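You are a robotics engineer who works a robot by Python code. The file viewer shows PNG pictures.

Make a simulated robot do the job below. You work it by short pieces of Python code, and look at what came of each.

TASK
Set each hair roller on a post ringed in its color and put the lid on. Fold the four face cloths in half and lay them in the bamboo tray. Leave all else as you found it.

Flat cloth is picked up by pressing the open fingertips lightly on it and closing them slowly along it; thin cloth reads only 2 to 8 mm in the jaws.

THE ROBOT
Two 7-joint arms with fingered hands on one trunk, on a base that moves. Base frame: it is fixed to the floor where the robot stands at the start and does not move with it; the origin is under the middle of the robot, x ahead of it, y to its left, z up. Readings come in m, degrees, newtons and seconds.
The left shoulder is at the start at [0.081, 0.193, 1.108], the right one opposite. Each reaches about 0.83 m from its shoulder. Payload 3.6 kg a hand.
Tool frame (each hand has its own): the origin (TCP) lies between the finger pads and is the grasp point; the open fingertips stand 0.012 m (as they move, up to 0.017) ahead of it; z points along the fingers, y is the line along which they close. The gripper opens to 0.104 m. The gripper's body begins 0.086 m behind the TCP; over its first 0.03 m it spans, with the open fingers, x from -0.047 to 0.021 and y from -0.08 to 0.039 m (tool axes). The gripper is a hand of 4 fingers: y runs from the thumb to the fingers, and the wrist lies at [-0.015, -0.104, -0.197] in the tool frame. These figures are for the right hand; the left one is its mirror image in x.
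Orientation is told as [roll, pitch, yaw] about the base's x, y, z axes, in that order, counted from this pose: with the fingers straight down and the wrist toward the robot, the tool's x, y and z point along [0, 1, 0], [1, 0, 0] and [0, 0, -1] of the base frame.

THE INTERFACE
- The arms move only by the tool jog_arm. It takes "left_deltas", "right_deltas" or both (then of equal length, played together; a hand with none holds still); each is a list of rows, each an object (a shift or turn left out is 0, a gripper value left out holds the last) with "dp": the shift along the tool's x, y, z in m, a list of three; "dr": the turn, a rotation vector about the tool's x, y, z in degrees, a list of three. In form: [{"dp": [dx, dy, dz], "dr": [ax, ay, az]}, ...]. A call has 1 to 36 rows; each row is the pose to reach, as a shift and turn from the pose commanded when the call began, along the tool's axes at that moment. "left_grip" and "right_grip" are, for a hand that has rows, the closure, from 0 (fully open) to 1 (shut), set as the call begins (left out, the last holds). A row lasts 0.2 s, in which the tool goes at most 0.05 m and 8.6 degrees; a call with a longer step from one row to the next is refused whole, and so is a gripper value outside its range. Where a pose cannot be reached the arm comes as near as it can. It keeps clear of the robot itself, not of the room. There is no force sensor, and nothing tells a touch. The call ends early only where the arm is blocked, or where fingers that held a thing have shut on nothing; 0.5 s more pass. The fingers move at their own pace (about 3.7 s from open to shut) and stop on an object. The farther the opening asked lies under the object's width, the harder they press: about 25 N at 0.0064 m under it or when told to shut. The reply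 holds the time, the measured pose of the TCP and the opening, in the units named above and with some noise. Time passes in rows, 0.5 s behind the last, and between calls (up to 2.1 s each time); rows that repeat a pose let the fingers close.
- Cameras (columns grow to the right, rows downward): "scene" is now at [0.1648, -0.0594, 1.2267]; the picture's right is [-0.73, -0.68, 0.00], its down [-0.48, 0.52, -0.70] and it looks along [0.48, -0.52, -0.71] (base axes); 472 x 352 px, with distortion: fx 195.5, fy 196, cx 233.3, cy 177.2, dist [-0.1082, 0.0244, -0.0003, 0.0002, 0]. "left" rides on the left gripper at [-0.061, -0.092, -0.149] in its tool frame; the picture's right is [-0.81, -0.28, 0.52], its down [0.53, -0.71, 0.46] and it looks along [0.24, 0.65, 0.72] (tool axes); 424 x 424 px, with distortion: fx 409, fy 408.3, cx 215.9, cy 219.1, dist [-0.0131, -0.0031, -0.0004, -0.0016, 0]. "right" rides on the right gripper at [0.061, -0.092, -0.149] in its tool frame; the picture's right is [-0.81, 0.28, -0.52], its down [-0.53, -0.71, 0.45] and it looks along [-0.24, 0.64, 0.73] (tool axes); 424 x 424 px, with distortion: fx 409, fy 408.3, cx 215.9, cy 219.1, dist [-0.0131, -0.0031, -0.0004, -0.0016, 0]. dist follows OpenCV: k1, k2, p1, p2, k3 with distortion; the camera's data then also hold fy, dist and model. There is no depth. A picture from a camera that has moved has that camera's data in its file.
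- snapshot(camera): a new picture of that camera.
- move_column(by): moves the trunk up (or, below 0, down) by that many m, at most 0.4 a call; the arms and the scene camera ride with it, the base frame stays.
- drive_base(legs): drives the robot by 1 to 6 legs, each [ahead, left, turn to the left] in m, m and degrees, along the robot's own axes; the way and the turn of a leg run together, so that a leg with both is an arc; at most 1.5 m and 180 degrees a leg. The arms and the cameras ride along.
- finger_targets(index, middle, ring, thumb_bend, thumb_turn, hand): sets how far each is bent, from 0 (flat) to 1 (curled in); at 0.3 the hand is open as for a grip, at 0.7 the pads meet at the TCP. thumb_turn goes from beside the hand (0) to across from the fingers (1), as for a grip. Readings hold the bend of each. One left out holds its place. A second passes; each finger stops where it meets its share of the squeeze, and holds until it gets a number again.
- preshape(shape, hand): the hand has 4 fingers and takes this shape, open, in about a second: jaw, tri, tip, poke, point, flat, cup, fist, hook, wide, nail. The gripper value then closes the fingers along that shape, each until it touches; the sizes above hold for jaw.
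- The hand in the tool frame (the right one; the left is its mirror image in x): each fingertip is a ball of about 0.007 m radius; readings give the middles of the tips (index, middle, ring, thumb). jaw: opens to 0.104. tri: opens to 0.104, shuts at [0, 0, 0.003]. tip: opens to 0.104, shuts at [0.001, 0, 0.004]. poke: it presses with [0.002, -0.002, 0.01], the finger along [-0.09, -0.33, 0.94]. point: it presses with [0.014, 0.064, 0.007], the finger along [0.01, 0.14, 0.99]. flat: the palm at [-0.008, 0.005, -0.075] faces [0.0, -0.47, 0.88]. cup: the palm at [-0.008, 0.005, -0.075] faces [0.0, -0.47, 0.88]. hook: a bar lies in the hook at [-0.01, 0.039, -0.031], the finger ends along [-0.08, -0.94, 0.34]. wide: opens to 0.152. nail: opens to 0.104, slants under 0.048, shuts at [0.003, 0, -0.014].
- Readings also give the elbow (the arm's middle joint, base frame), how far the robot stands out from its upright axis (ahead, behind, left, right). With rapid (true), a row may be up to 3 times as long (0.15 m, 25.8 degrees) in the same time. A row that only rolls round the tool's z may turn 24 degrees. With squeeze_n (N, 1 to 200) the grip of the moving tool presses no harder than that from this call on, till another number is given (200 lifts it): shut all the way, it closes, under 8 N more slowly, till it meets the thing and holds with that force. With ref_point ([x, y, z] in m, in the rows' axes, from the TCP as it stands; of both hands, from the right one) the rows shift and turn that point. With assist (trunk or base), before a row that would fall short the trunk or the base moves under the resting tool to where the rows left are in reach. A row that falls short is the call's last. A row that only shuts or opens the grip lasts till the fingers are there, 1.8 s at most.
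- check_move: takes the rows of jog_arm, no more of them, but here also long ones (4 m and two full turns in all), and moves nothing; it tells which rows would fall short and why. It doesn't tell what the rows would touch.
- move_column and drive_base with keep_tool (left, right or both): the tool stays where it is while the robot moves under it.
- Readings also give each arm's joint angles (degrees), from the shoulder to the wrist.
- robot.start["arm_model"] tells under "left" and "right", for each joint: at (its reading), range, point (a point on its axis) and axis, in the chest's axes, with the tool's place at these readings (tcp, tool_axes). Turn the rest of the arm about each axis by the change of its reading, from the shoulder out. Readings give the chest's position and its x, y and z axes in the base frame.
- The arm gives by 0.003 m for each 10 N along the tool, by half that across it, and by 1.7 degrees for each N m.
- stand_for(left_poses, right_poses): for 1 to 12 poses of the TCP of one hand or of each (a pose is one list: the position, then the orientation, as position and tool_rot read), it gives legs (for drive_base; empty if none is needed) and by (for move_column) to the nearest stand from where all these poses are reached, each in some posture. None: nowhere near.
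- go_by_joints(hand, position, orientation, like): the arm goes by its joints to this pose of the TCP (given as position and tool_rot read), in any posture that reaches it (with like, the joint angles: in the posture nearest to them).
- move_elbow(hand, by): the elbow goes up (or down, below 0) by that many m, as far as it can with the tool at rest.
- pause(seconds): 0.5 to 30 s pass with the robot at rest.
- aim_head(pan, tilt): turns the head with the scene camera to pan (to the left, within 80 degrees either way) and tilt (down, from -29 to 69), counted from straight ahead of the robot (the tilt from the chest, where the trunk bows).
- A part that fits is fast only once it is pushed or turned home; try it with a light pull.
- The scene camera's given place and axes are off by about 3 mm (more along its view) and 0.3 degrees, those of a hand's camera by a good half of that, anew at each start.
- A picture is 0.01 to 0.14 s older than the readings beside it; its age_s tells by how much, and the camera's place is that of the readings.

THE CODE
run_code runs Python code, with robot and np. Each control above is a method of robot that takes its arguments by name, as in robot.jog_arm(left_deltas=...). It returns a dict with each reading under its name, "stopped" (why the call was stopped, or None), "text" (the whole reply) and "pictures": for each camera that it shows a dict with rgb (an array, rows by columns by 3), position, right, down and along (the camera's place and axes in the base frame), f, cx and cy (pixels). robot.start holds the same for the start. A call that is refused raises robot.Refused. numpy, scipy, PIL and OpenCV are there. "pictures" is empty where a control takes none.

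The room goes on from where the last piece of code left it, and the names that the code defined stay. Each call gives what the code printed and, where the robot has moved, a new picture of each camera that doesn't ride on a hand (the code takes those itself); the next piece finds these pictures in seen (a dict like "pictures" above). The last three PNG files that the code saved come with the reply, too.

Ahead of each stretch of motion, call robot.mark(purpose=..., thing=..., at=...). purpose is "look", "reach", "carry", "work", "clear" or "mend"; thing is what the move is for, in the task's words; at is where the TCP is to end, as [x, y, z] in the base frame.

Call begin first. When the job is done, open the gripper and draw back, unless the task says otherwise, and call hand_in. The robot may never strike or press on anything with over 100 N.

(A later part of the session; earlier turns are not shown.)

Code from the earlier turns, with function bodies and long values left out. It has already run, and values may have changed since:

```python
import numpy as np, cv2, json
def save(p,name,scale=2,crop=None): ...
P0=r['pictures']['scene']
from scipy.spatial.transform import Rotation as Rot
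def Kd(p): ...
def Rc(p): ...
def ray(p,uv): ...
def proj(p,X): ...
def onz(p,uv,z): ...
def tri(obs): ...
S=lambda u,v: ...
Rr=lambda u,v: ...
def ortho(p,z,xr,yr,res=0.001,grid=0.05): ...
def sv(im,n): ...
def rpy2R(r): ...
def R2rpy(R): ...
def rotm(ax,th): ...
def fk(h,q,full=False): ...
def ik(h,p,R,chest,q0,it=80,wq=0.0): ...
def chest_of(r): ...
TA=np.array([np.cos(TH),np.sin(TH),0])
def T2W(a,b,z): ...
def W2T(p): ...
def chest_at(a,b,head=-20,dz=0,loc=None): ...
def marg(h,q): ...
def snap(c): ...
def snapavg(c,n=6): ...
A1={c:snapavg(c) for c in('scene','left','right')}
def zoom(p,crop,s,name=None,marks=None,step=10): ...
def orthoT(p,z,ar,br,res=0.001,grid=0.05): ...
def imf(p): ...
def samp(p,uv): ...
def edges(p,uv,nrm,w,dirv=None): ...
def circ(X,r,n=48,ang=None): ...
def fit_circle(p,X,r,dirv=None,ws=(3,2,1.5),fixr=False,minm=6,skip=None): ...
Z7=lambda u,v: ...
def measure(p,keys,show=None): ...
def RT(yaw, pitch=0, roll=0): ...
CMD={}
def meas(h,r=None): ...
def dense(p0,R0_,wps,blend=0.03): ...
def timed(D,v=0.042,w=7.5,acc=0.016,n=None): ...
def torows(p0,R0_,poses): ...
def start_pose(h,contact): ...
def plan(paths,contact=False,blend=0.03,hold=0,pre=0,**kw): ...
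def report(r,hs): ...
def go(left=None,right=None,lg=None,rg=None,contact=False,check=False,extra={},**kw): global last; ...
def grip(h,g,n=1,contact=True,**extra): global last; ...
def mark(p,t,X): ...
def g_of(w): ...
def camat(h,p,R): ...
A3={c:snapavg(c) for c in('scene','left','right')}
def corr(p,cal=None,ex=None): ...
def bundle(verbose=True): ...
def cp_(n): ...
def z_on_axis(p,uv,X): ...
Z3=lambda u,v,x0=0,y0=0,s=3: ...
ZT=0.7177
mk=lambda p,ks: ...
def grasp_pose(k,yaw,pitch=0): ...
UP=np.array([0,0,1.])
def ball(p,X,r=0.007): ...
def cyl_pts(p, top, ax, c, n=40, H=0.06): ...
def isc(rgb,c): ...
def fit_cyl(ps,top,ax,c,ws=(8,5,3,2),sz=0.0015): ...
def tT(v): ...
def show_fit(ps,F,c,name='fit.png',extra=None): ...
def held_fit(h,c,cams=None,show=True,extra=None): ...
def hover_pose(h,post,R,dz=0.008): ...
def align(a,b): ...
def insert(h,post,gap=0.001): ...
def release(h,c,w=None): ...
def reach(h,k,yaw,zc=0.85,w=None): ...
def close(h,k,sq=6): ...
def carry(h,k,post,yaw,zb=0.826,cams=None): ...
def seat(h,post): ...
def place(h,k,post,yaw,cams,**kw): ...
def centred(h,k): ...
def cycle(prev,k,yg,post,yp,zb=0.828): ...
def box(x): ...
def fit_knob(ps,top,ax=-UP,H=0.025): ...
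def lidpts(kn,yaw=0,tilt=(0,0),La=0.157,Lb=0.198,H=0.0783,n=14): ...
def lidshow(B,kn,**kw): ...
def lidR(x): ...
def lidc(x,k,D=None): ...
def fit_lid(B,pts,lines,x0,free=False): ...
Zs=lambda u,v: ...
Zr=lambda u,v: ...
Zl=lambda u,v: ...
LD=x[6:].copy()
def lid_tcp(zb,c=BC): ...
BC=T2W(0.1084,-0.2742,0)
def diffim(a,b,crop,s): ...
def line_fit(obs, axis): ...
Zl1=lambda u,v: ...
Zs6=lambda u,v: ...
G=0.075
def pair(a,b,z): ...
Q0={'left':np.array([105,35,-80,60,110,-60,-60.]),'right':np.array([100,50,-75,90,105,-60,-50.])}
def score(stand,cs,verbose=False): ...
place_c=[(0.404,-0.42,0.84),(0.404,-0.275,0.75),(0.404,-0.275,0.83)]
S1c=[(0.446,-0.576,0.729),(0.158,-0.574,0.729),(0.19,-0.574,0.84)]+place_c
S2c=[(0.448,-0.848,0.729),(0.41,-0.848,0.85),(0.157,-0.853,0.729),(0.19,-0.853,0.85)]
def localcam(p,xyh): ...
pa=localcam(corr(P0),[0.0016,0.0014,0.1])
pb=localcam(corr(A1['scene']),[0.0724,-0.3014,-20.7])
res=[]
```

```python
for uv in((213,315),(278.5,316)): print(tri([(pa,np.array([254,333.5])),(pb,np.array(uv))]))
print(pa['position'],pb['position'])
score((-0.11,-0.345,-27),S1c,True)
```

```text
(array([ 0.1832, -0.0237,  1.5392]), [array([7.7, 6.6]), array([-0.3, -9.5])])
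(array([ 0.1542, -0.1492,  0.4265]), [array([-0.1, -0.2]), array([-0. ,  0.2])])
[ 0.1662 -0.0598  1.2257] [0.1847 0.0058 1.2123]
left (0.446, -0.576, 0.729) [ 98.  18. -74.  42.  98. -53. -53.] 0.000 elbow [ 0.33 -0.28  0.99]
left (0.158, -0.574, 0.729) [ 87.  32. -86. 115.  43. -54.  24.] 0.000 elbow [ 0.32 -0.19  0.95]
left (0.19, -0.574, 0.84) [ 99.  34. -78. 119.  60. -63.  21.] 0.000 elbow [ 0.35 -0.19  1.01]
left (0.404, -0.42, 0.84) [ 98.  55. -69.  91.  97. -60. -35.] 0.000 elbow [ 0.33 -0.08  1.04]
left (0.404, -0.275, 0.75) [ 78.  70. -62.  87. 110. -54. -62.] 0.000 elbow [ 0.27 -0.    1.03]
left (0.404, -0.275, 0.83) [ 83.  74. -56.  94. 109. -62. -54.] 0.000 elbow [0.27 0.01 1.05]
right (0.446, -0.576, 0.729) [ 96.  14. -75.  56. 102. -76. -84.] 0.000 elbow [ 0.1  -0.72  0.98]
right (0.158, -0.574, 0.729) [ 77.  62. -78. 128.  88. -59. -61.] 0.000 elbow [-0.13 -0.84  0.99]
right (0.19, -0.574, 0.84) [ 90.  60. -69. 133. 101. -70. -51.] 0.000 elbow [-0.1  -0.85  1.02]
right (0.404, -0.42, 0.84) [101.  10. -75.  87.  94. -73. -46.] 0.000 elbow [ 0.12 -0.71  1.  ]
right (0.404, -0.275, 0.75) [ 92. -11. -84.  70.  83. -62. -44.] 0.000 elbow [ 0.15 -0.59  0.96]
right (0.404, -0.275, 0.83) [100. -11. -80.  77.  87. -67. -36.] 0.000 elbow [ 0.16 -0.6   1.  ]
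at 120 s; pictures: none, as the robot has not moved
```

```python
pm,Rm=meas('left');mark('clear','lid',pm+0.06*UP)
c0,cR_=CMD['left']
rows=torows(c0,cR_,[(c0+0.004*UP,cR_),(c0+0.006*UP,cR_),(c0+0.006*UP,cR_),(c0+0.006*UP,cR_),(c0+0.012*UP,cR_),(c0+0.03*UP,cR_),(c0+0.052*UP,cR_),(c0+0.065*UP,cR_)])
last=robot.jog_arm(left_deltas=rows,left_grip=g_of(0.05));CMD['left']=(c0+0.065*UP,cR_);report(last,['left'])
B12={c:snapavg(c,6) for c in('left','right','scene')}
lidshow(B12,BC+(0.752+0.024+LD[2])*UP,La=LD[0],Lb=LD[1],H=LD[2])
```

```text
left [ 0.1093 -0.2744  0.9019] [ -0.9  -1.5 -89. ] err(mm) [-0.5 -0.3  0.6] 0.2deg gap 0.05 q [122  51 -92 130  96 -51 -12]
t 121.8 stopped None chest [-0.1957 -0.2989  1.1194]
at 122 s; pictures: scene, a.png, b.png, c.png
```

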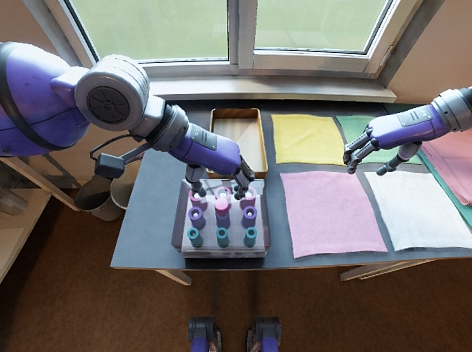

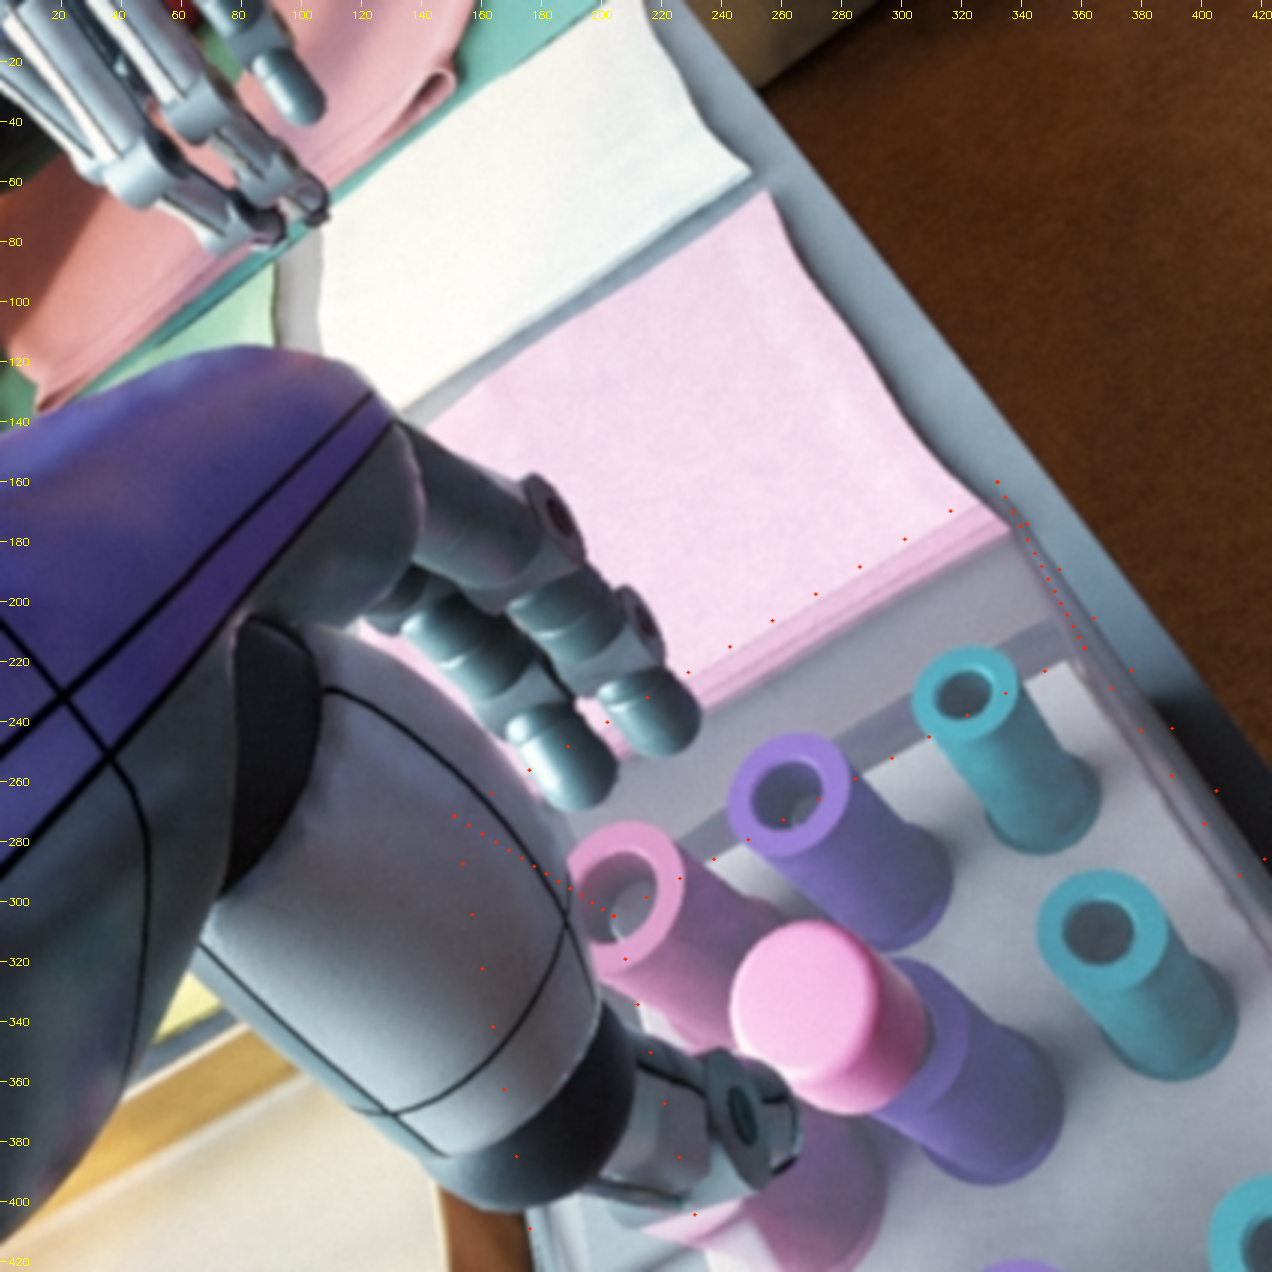

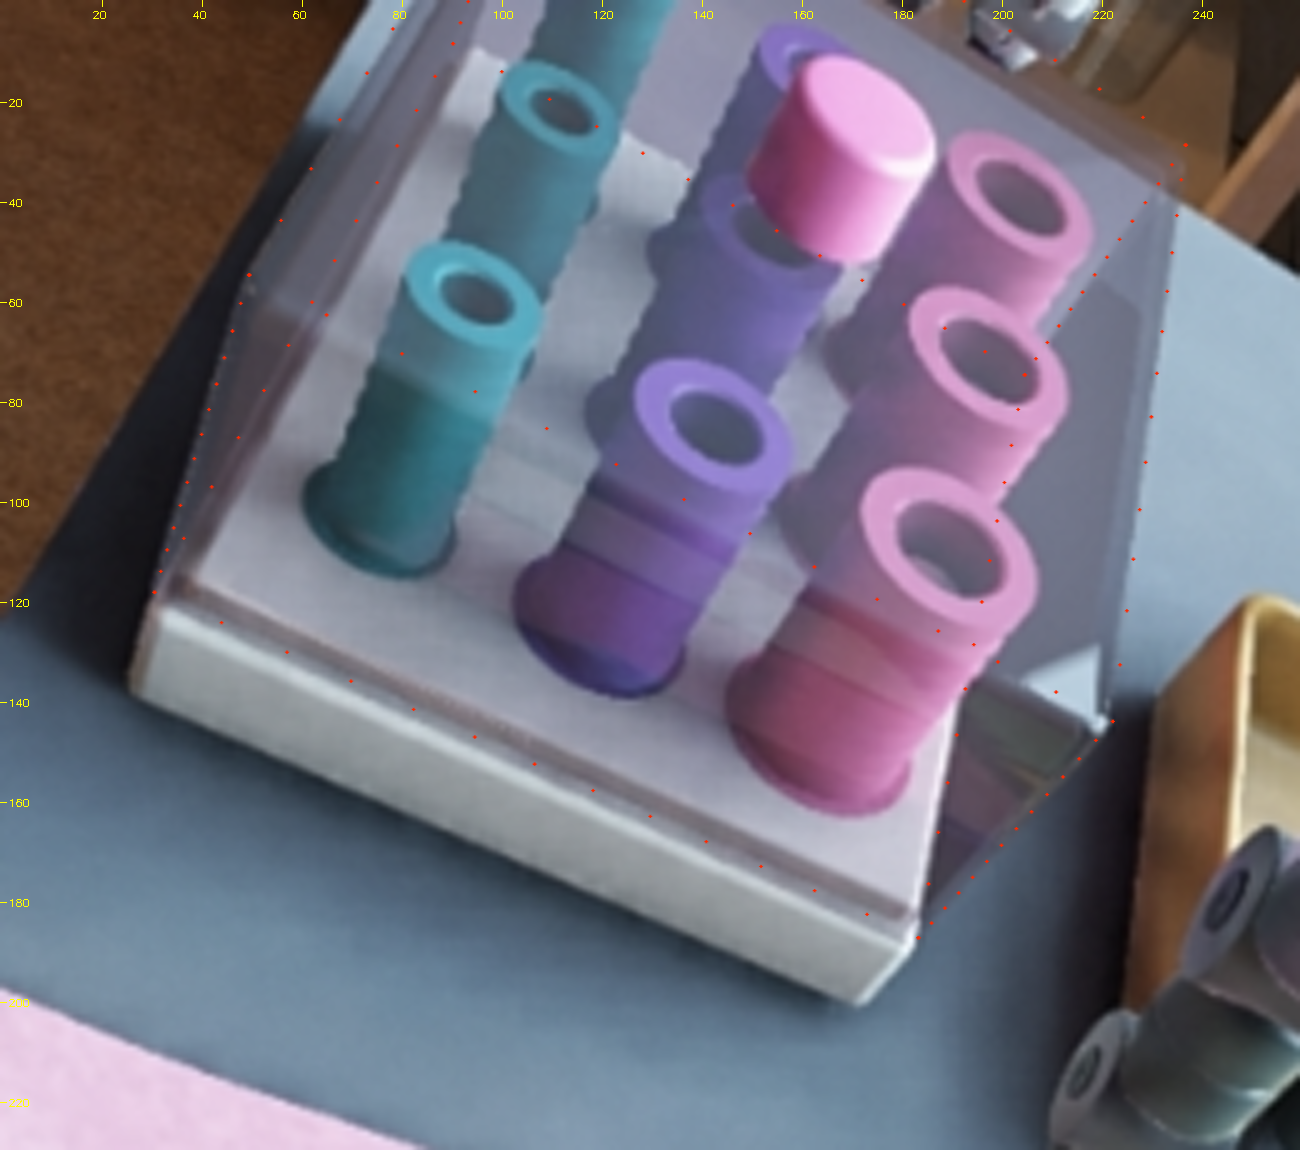

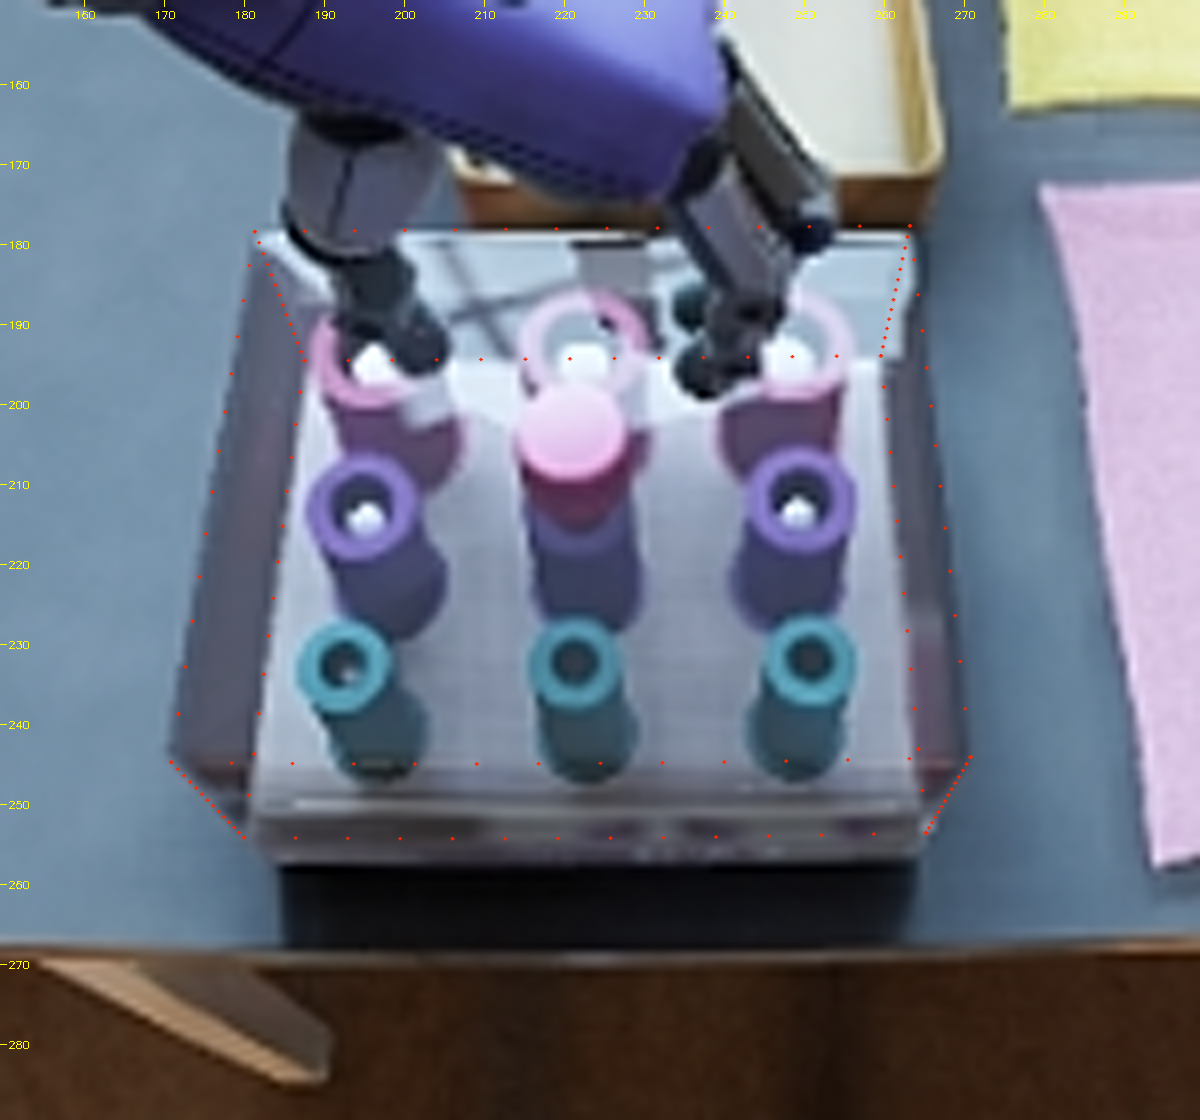

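```python
def leg_to(a,b,hd):
    x,y,h=last['robot x, y, heading'];d=T2W(a,b,0)[:2]-[x,y];th=np.radians(hd-20-h);h=np.radians(h)
    k=1 if abs(th)<1e-6 else np.sin(th/2)/(th/2);an=-(h+th/2);v=np.array([[np.cos(an),-np.sin(an)],[np.sin(an),np.cos(an)]])@d/k
    return [round(float(v[0]),4),round(float(v[1]),4),round(float(np.degrees(th)),2)]
def drive_to(a,b,hd,**kw):
    global last
    lg=leg_to(a,b,hd);t0=last['clock'];last=robot.drive_base(legs=[lg],**kw);CMD.clear();report(last,['left','right'])
    x,y,h=last['robot x, y, heading'];print('leg',lg,'stand',W2T([x,y,0])[:2],round(h+20,1),'took',round(last['clock']-t0,1))
    if last['stopped']:print(last['text'][:400])
mark('reach','yellow face cloth',T2W(0.52,-0.582,0.729))
drive_to(-0.118,-0.345,-27)
C1={c:snapavg(c,4) for c in('left','right','scene')}
save(C1['scene'],'a.png',3)
sv(orthoT(corr(C1['scene']) ,ZT+0.003,(-0.02,0.66),(-1.05,-0.15),0.0007,0.05),'c.png')
```

```text
left [ 0.2183 -0.4861  0.9025] [  -1.    -1.5 -115.2]  gap 0.05 q [122  50 -92 130  97 -51 -12]
right [ 0.1233 -0.767   0.9156] [-0.1  0.1 51.6]  gap 0.044 q [100  83 -65 116 116 -68 -51]
t 123.6 stopped None chest [-0.0667 -0.3733  1.1194]
leg [0.1473, -0.0136, -26.3] stand [-0.1238 -0.3473] -26.8 took 1.8
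at 124 s; pictures: scene, a.png, c.png
```

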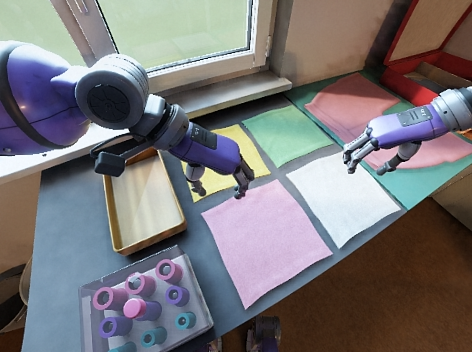

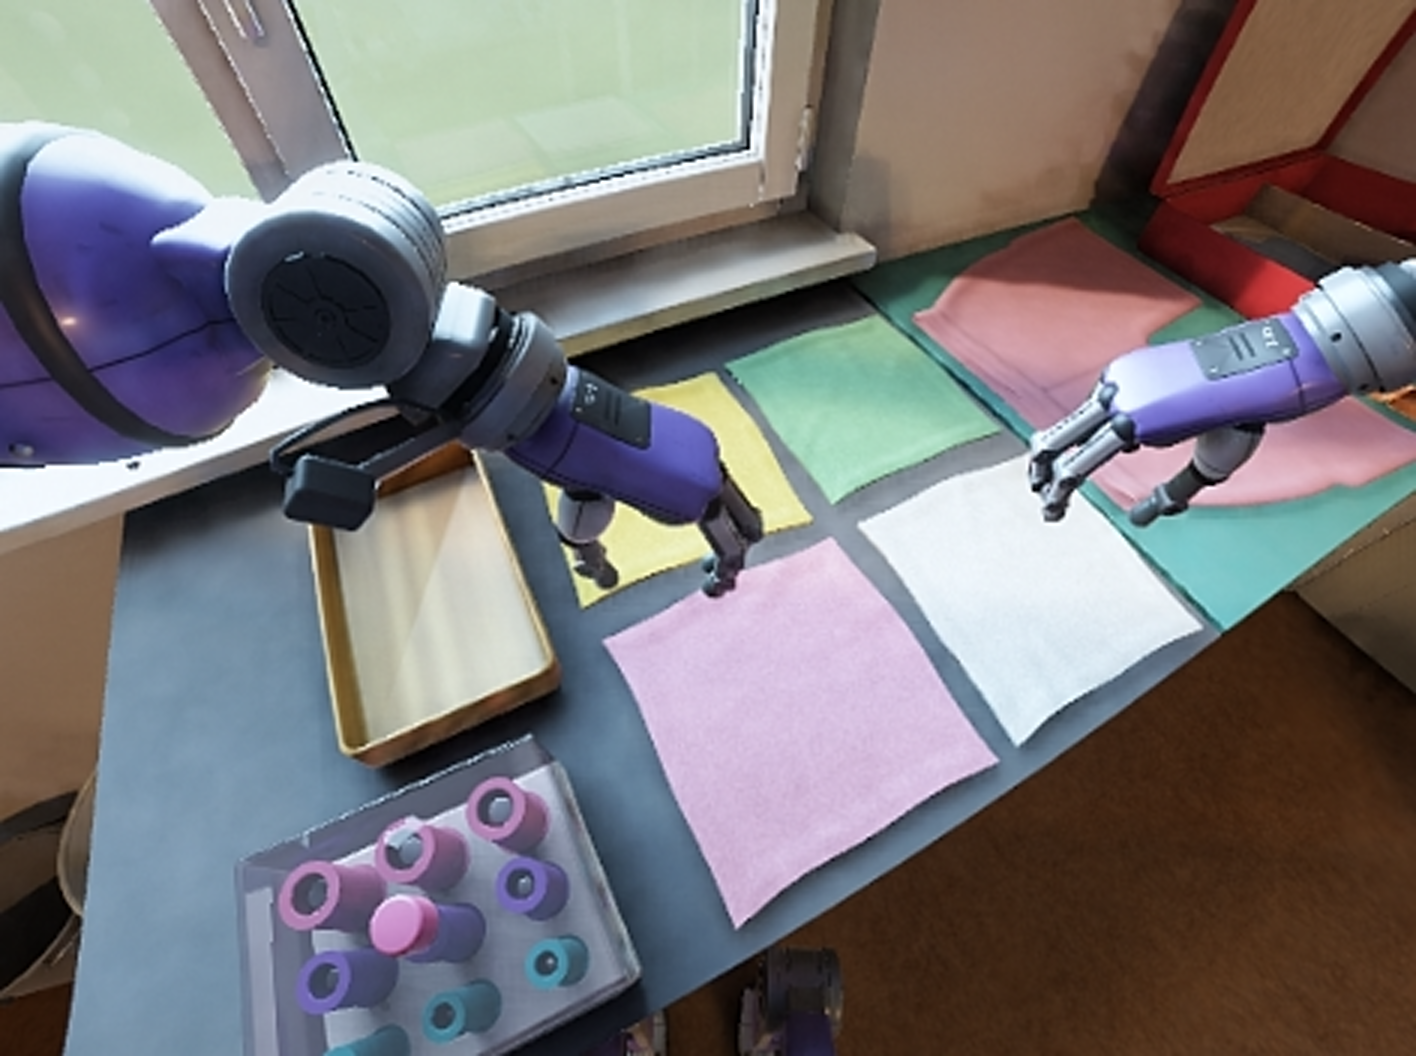

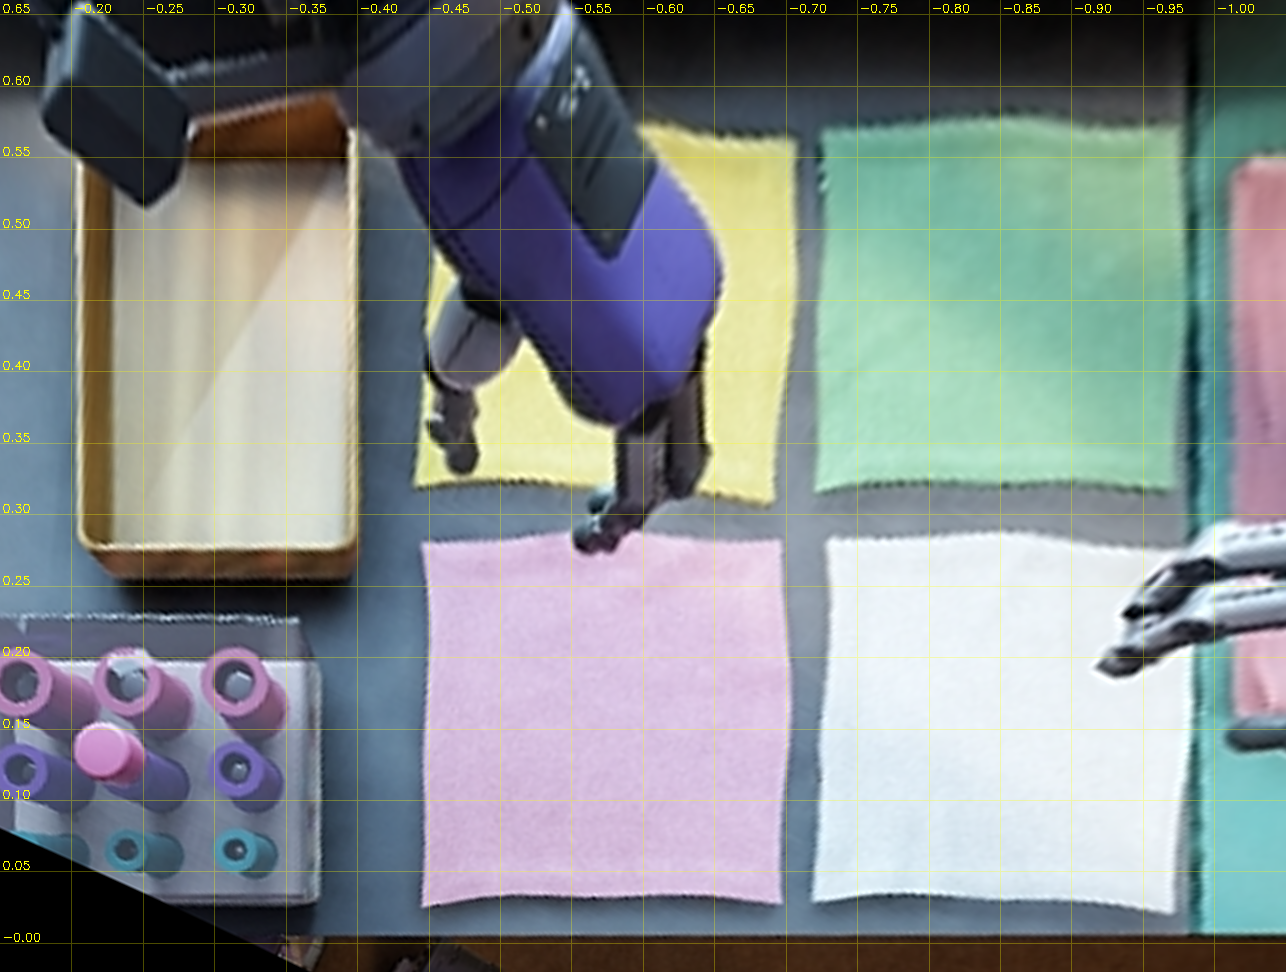

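```python
def pair(a,b,z,rot=0,g=G,tilt=0):
    d=np.array([np.cos(np.radians(rot)),np.sin(np.radians(rot))])*g
    Rt=Rot.from_rotvec(TA*np.radians(-tilt)).as_matrix()
    return {'left':(T2W(a+d[0],b+d[1],z),Rt@RT(-90+rot)),'right':(T2W(a-d[0],b-d[1],z),Rt@RT(90+rot))}
def both(ws,**kw):
    # ws: list of (pair dict, speed or None)
    return go(left=[(*w['left'],v) for w,v in ws],right=[(*w['right'],v) for w,v in ws],**kw)
Y=(0.443,-0.5755);Yr=-3.2
ws=[(pair(Y[0]-0.01,Y[1],0.80,Yr),None),(pair(*Y,0.755,Yr),0.02),(pair(*Y,0.732,Yr),0.008)]
out=both(ws,check=True,blend=0.02)
for (pl,_),(pr,_) in zip(out['left'],out['right']): print(W2T(pl).round(3),W2T(pr).round(3))
both(ws+[(pair(0.41,-0.57,0.845),None),(pair(0.404,-0.42,0.83),None),(pair(0.404,-0.275,0.75),None)],check=True,blend=0.0);
```

```text
14 rows; every row is in reach
left fingertips at the last pose, as now bent (base frame): [[0.743, -0.923, 0.727], [0.758, -0.93, 0.727], [0.79, -0.9, 0.787], [0.777, -0.866, 0.728]]
right fingertips at the last pose, as now bent (base frame): [[0.63, -0.808, 0.728], [0.646, -0.814, 0.728], [0.646, -0.855, 0.788], [0.614, -0.867, 0.729]]
[ 0.227 -0.489  0.899] [ 0.13  -0.761  0.912]
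[ 0.248 -0.496  0.892] [ 0.147 -0.747  0.904]
[ 0.281 -0.506  0.88 ] [ 0.174 -0.725  0.891]
[ 0.317 -0.518  0.868] [ 0.203 -0.701  0.876]
[ 0.353 -0.53   0.855] [ 0.232 -0.677  0.862]
[ 0.389 -0.541  0.842] [ 0.261 -0.652  0.848]
[ 0.425 -0.553  0.83 ] [ 0.29  -0.628  0.834]
[ 0.46  -0.564  0.817] [ 0.319 -0.604  0.819]
[ 0.495 -0.576  0.804] [ 0.347 -0.581  0.805]
[ 0.512 -0.58   0.783] [ 0.362 -0.571  0.784]
[ 0.516 -0.58   0.764] [ 0.366 -0.571  0.765]
[ 0.518 -0.58   0.747] [ 0.368 -0.571  0.747]
[ 0.518 -0.58   0.738] [ 0.368 -0.571  0.739]
[ 0.518 -0.58   0.732] [ 0.368 -0.571  0.732]
27 rows; every row is in reach
left fingertips at the last pose, as now bent (base frame): [[0.812, -0.625, 0.746], [0.828, -0.631, 0.746], [0.858, -0.599, 0.806], [0.843, -0.566, 0.747]]
right fingertips at the last pose, as now bent (base frame): [[0.693, -0.516, 0.746], [0.709, -0.521, 0.746], [0.712, -0.562, 0.806], [0.68, -0.576, 0.747]]
at 124 s; pictures: scene
```

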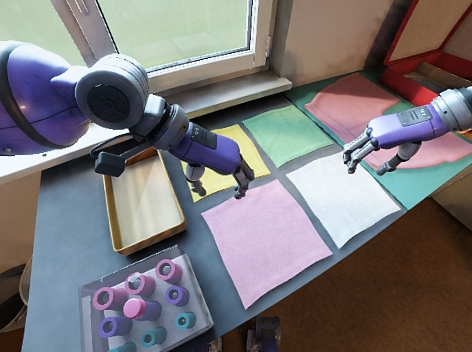

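```python
X,e=tri([(corr(C1['scene']),Z3(876,264)),(corr(A3['scene']),Z3(1189,279)),(corr(A1['right']),Z3(797,248,0,0,2))]);print('sill low corner',W2T(X),e)
if W2T(X)[0]>0.578:
    mark('reach','yellow face cloth',ws[-1][0]['left'][0])
    both(ws,blend=0.02,lg=g_of(0.05),rg=g_of(0.052))
    print(last['left_fingertips'],last['right_fingertips'])
    def look3(n=3):
        B={c:snapavg(c,n) for c in('left','right','scene')}
        sv(np.hstack([zoom(B['left'],(0,0,424,424),2,step=0),zoom(B['right'],(0,0,424,424),2,step=0)]),'hands.png');save(B['scene'],'scene.png',3);return B
    C2=look3()
```

```text
sill low corner [ 0.6307 -1.0113  0.7588] [array([ 0.6, -0.2]), array([-0.3, -0.3]), array([-1.1,  0.3])]
left [ 0.5183 -0.5809  0.7342] [  0.   -0.1 -93.3] err(mm) [ 0.4 -1.2  2.2] 0.1deg gap 0.0505 q [103  11 -82  26 112 -56 -67]
right [ 0.3689 -0.5715  0.7337] [ 0.  -0.1 86.6] err(mm) [ 0.8 -0.2  1.7] 0.2deg gap 0.051 q [ 97  13 -77  55 103 -73 -81]
t 126.9 stopped None chest [-0.0664 -0.3739  1.1197]
[[-0.009, 0.0325, 0.0047], [0.0083, 0.0309, 0.0035], [0.0253, -0.0073, -0.056], [-0.0007, -0.034, 0.0031]] [[0.0075, 0.033, 0.0052], [-0.0089, 0.0335, 0.0041], [-0.0245, -0.0069, -0.0559], [-0.0001, -0.0343, 0.0031]]
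at 127 s; pictures: scene, hands.png, scene.png
```

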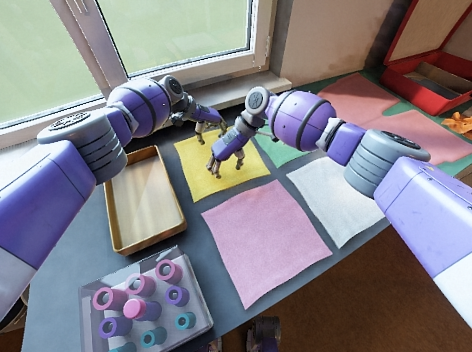

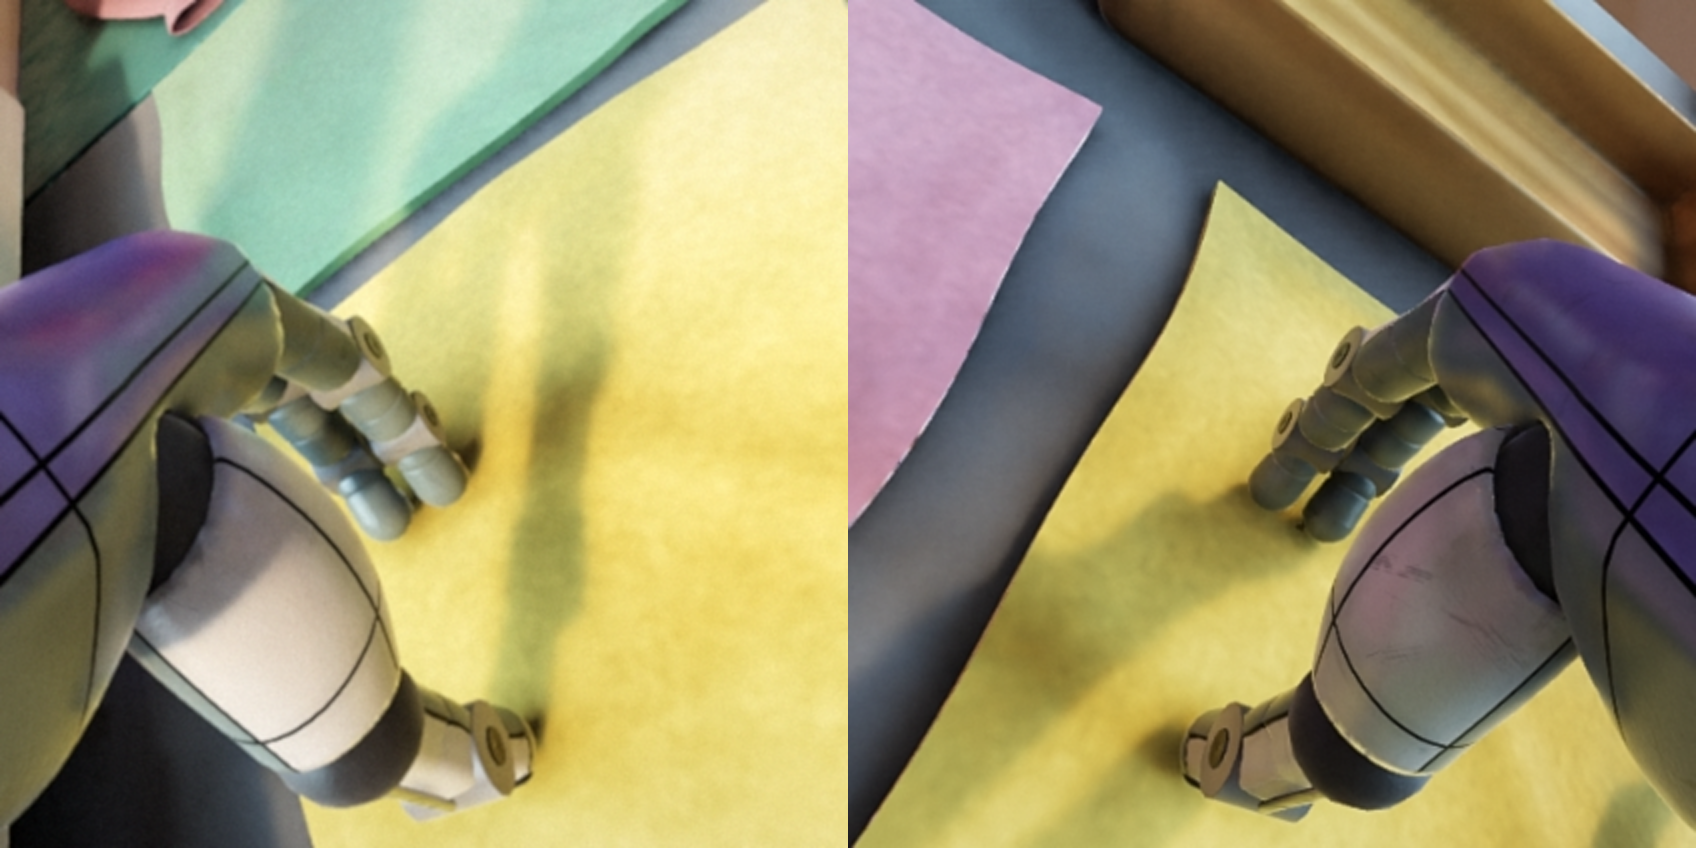

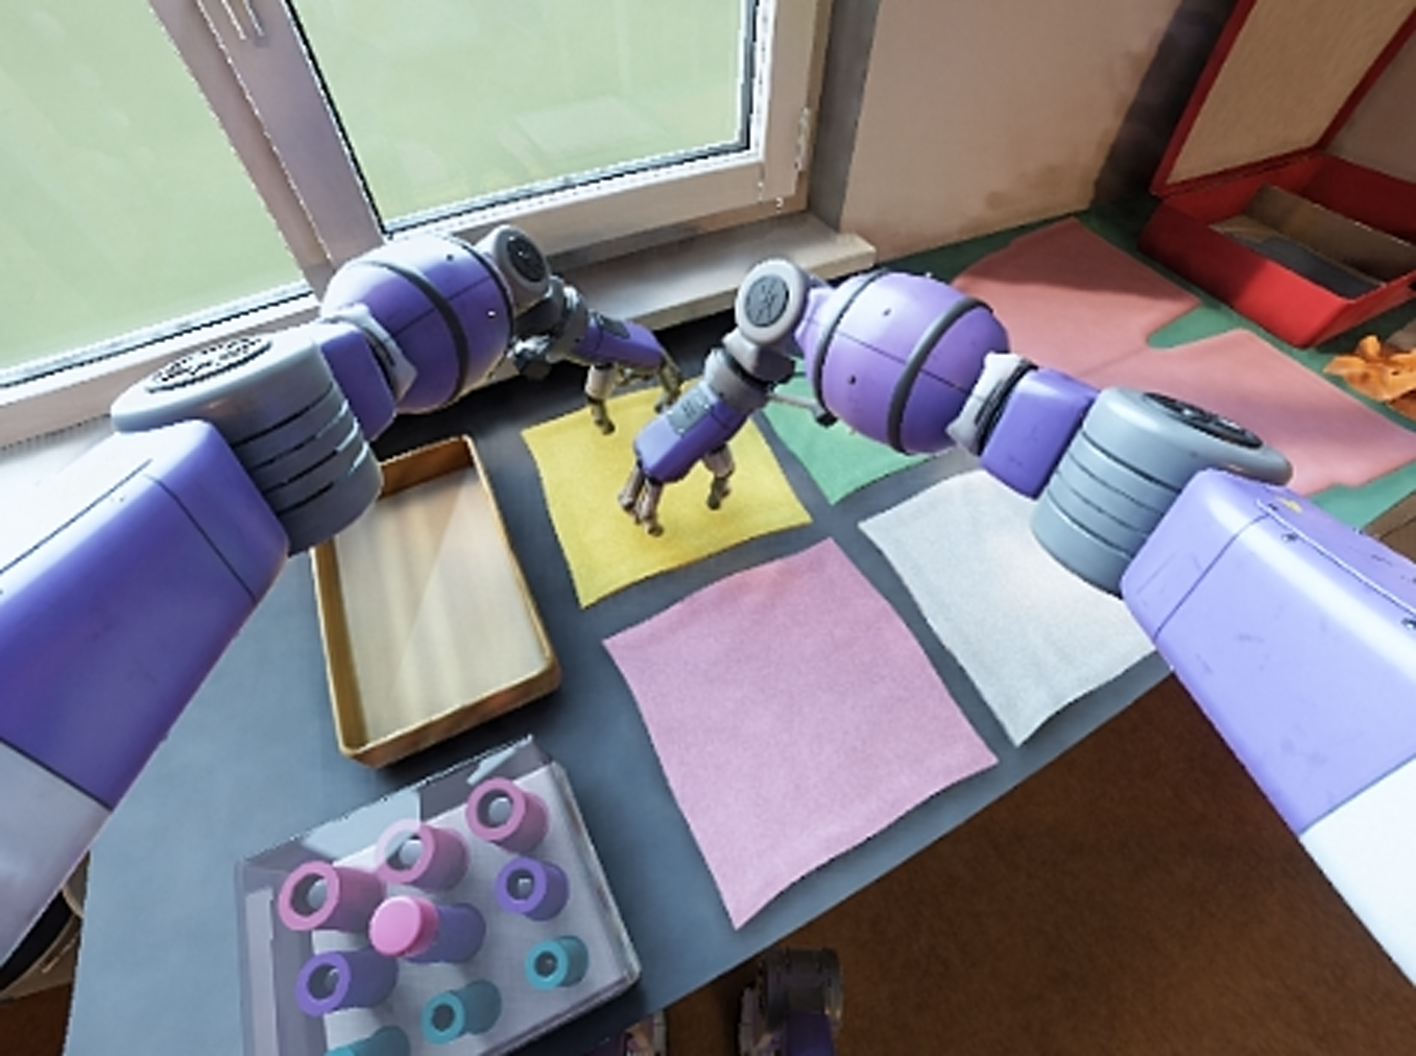

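```python
both([(pair(*Y,0.729,Yr),0.003)],contact=True)
print(last['left_fingertips'],last['right_fingertips'])
C3=look3()
```

```text
left [ 0.518  -0.5813  0.734 ] [  0.   -0.1 -93.4] err(mm) [ 0.2 -1.6  5. ] 0.2deg gap 0.05 q [103  11 -81  25 112 -56 -67]
right [ 0.3689 -0.5712  0.7326] [-0.2 -0.2 86.6] err(mm) [0.8 0.1 3.6] 0.3deg gap 0.052 q [ 97  13 -77  55 103 -73 -81]
t 127.6 stopped None chest [-0.067  -0.3734  1.1197]
[[-0.0083, 0.0308, 0.0041], [0.0094, 0.0313, 0.0045], [0.0253, -0.0073, -0.056], [-0.0007, -0.034, 0.0031]] [[0.0087, 0.0325, 0.0024], [-0.0089, 0.0329, 0.0035], [-0.0245, -0.0069, -0.0559], [0.0002, -0.0336, 0.0023]]
at 128 s; pictures: scene, hands.png, scene.png
```

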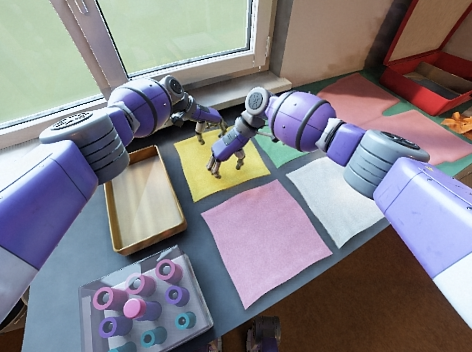

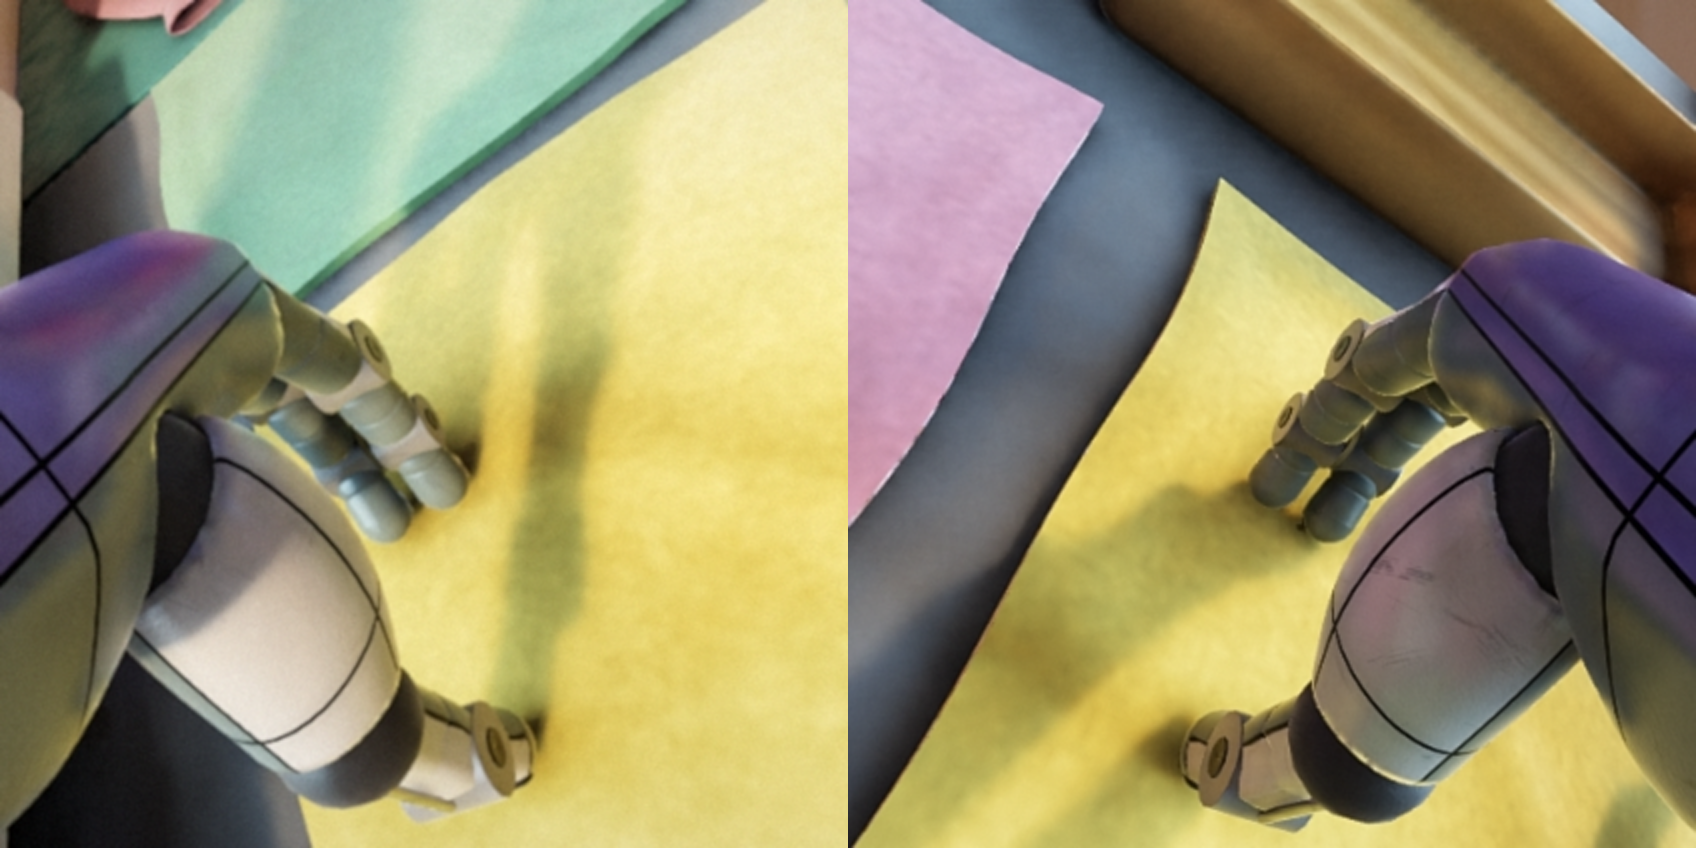

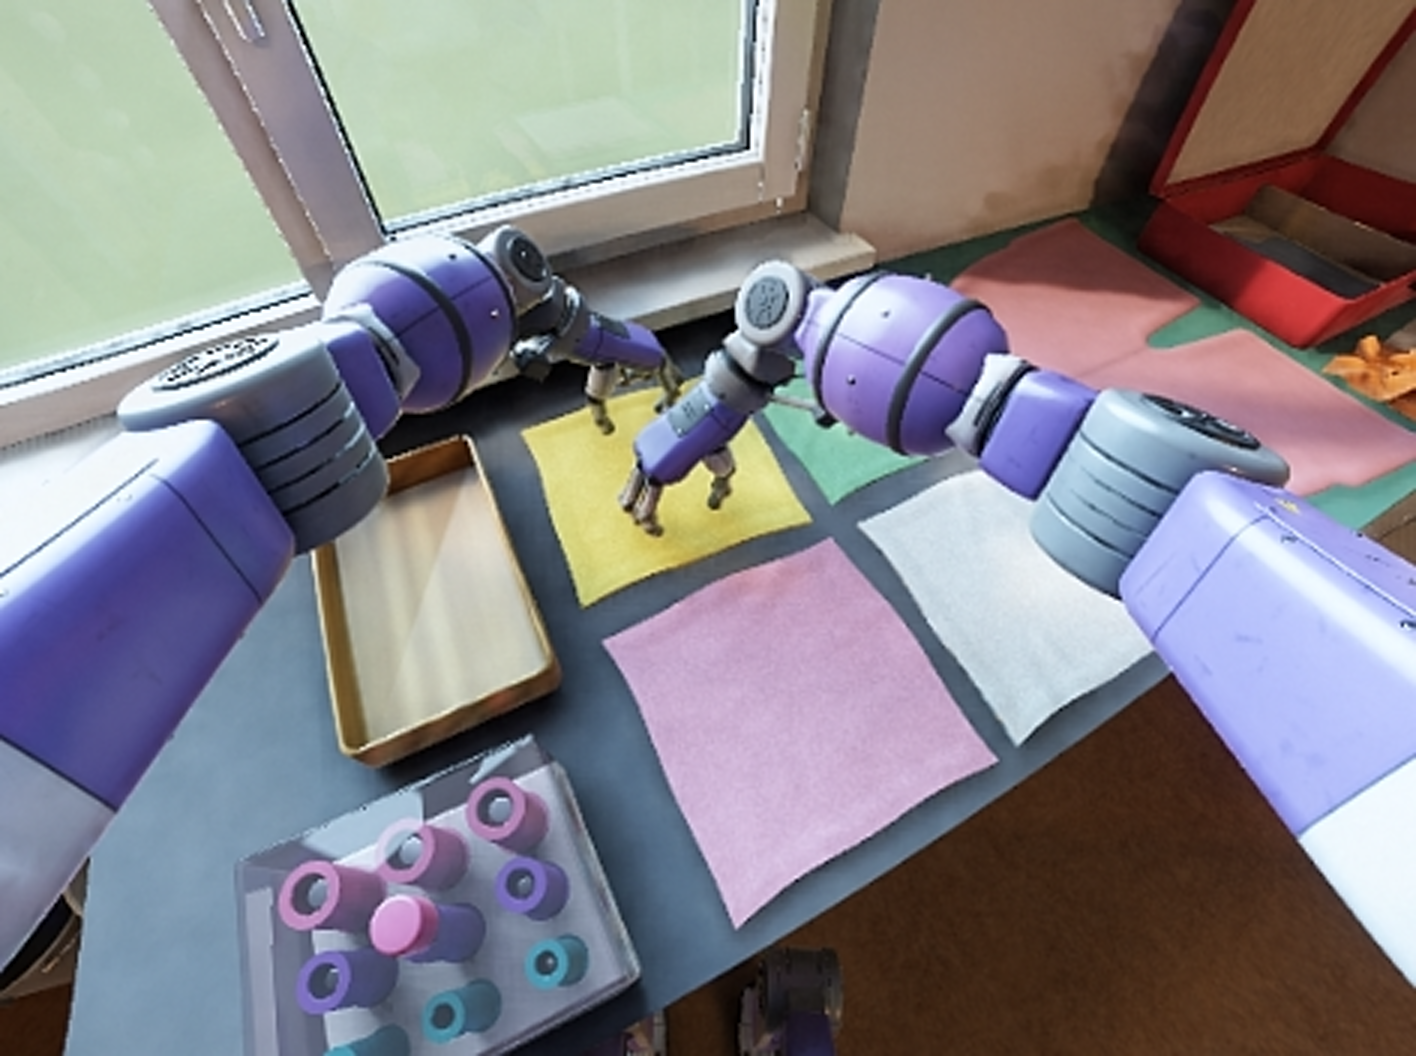

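```python
def lean(P,dl=-1.2,dr=-0.6,dzl=0.0):
    return {'left':(P['left'][0]+dzl*UP,P['left'][1]@Rot.from_euler('x',dl,degrees=True).as_matrix()),'right':(P['right'][0],P['right'][1]@Rot.from_euler('x',dr,degrees=True).as_matrix())}
mark('work','yellow face cloth',pair(*Y,0.731,Yr)['left'][0])
both([(lean(pair(*Y,0.7305,Yr),dzl=0.0005),0.003)],contact=True,lg=1.0,rg=1.0,hold=8,extra=dict(squeeze_n=20))
print(last['left_fingertips'],last['right_fingertips'])
C4=look3()
```

```text
left [ 0.5182 -0.5803  0.7335] [ -0.1  -0.8 -93.4] err(mm) [ 0.4 -0.7  2.5] 0.5deg gap 0.001 q [103  12 -81  26 113 -55 -67]
right [ 0.3691 -0.572   0.7325] [ 0.  -0.4 86.7] err(mm) [ 1.  -0.6  2. ] 0.2deg gap 0.0032 q [ 97  13 -77  54 104 -73 -82]
t 130.3 stopped None chest [-0.0664 -0.3736  1.1196]
[[-0.0057, -0.0025, 0.0017], [0.0092, -0.0052, 0.0009], [0.0247, -0.0066, -0.0609], [-0.0003, -0.0207, 0.0023]] [[0.0079, -0.0039, 0.0015], [-0.0094, -0.0023, 0.0003], [-0.0255, -0.0065, -0.0592], [-0.0002, -0.0185, 0.0022]]
at 130 s; pictures: scene, hands.png, scene.png
```

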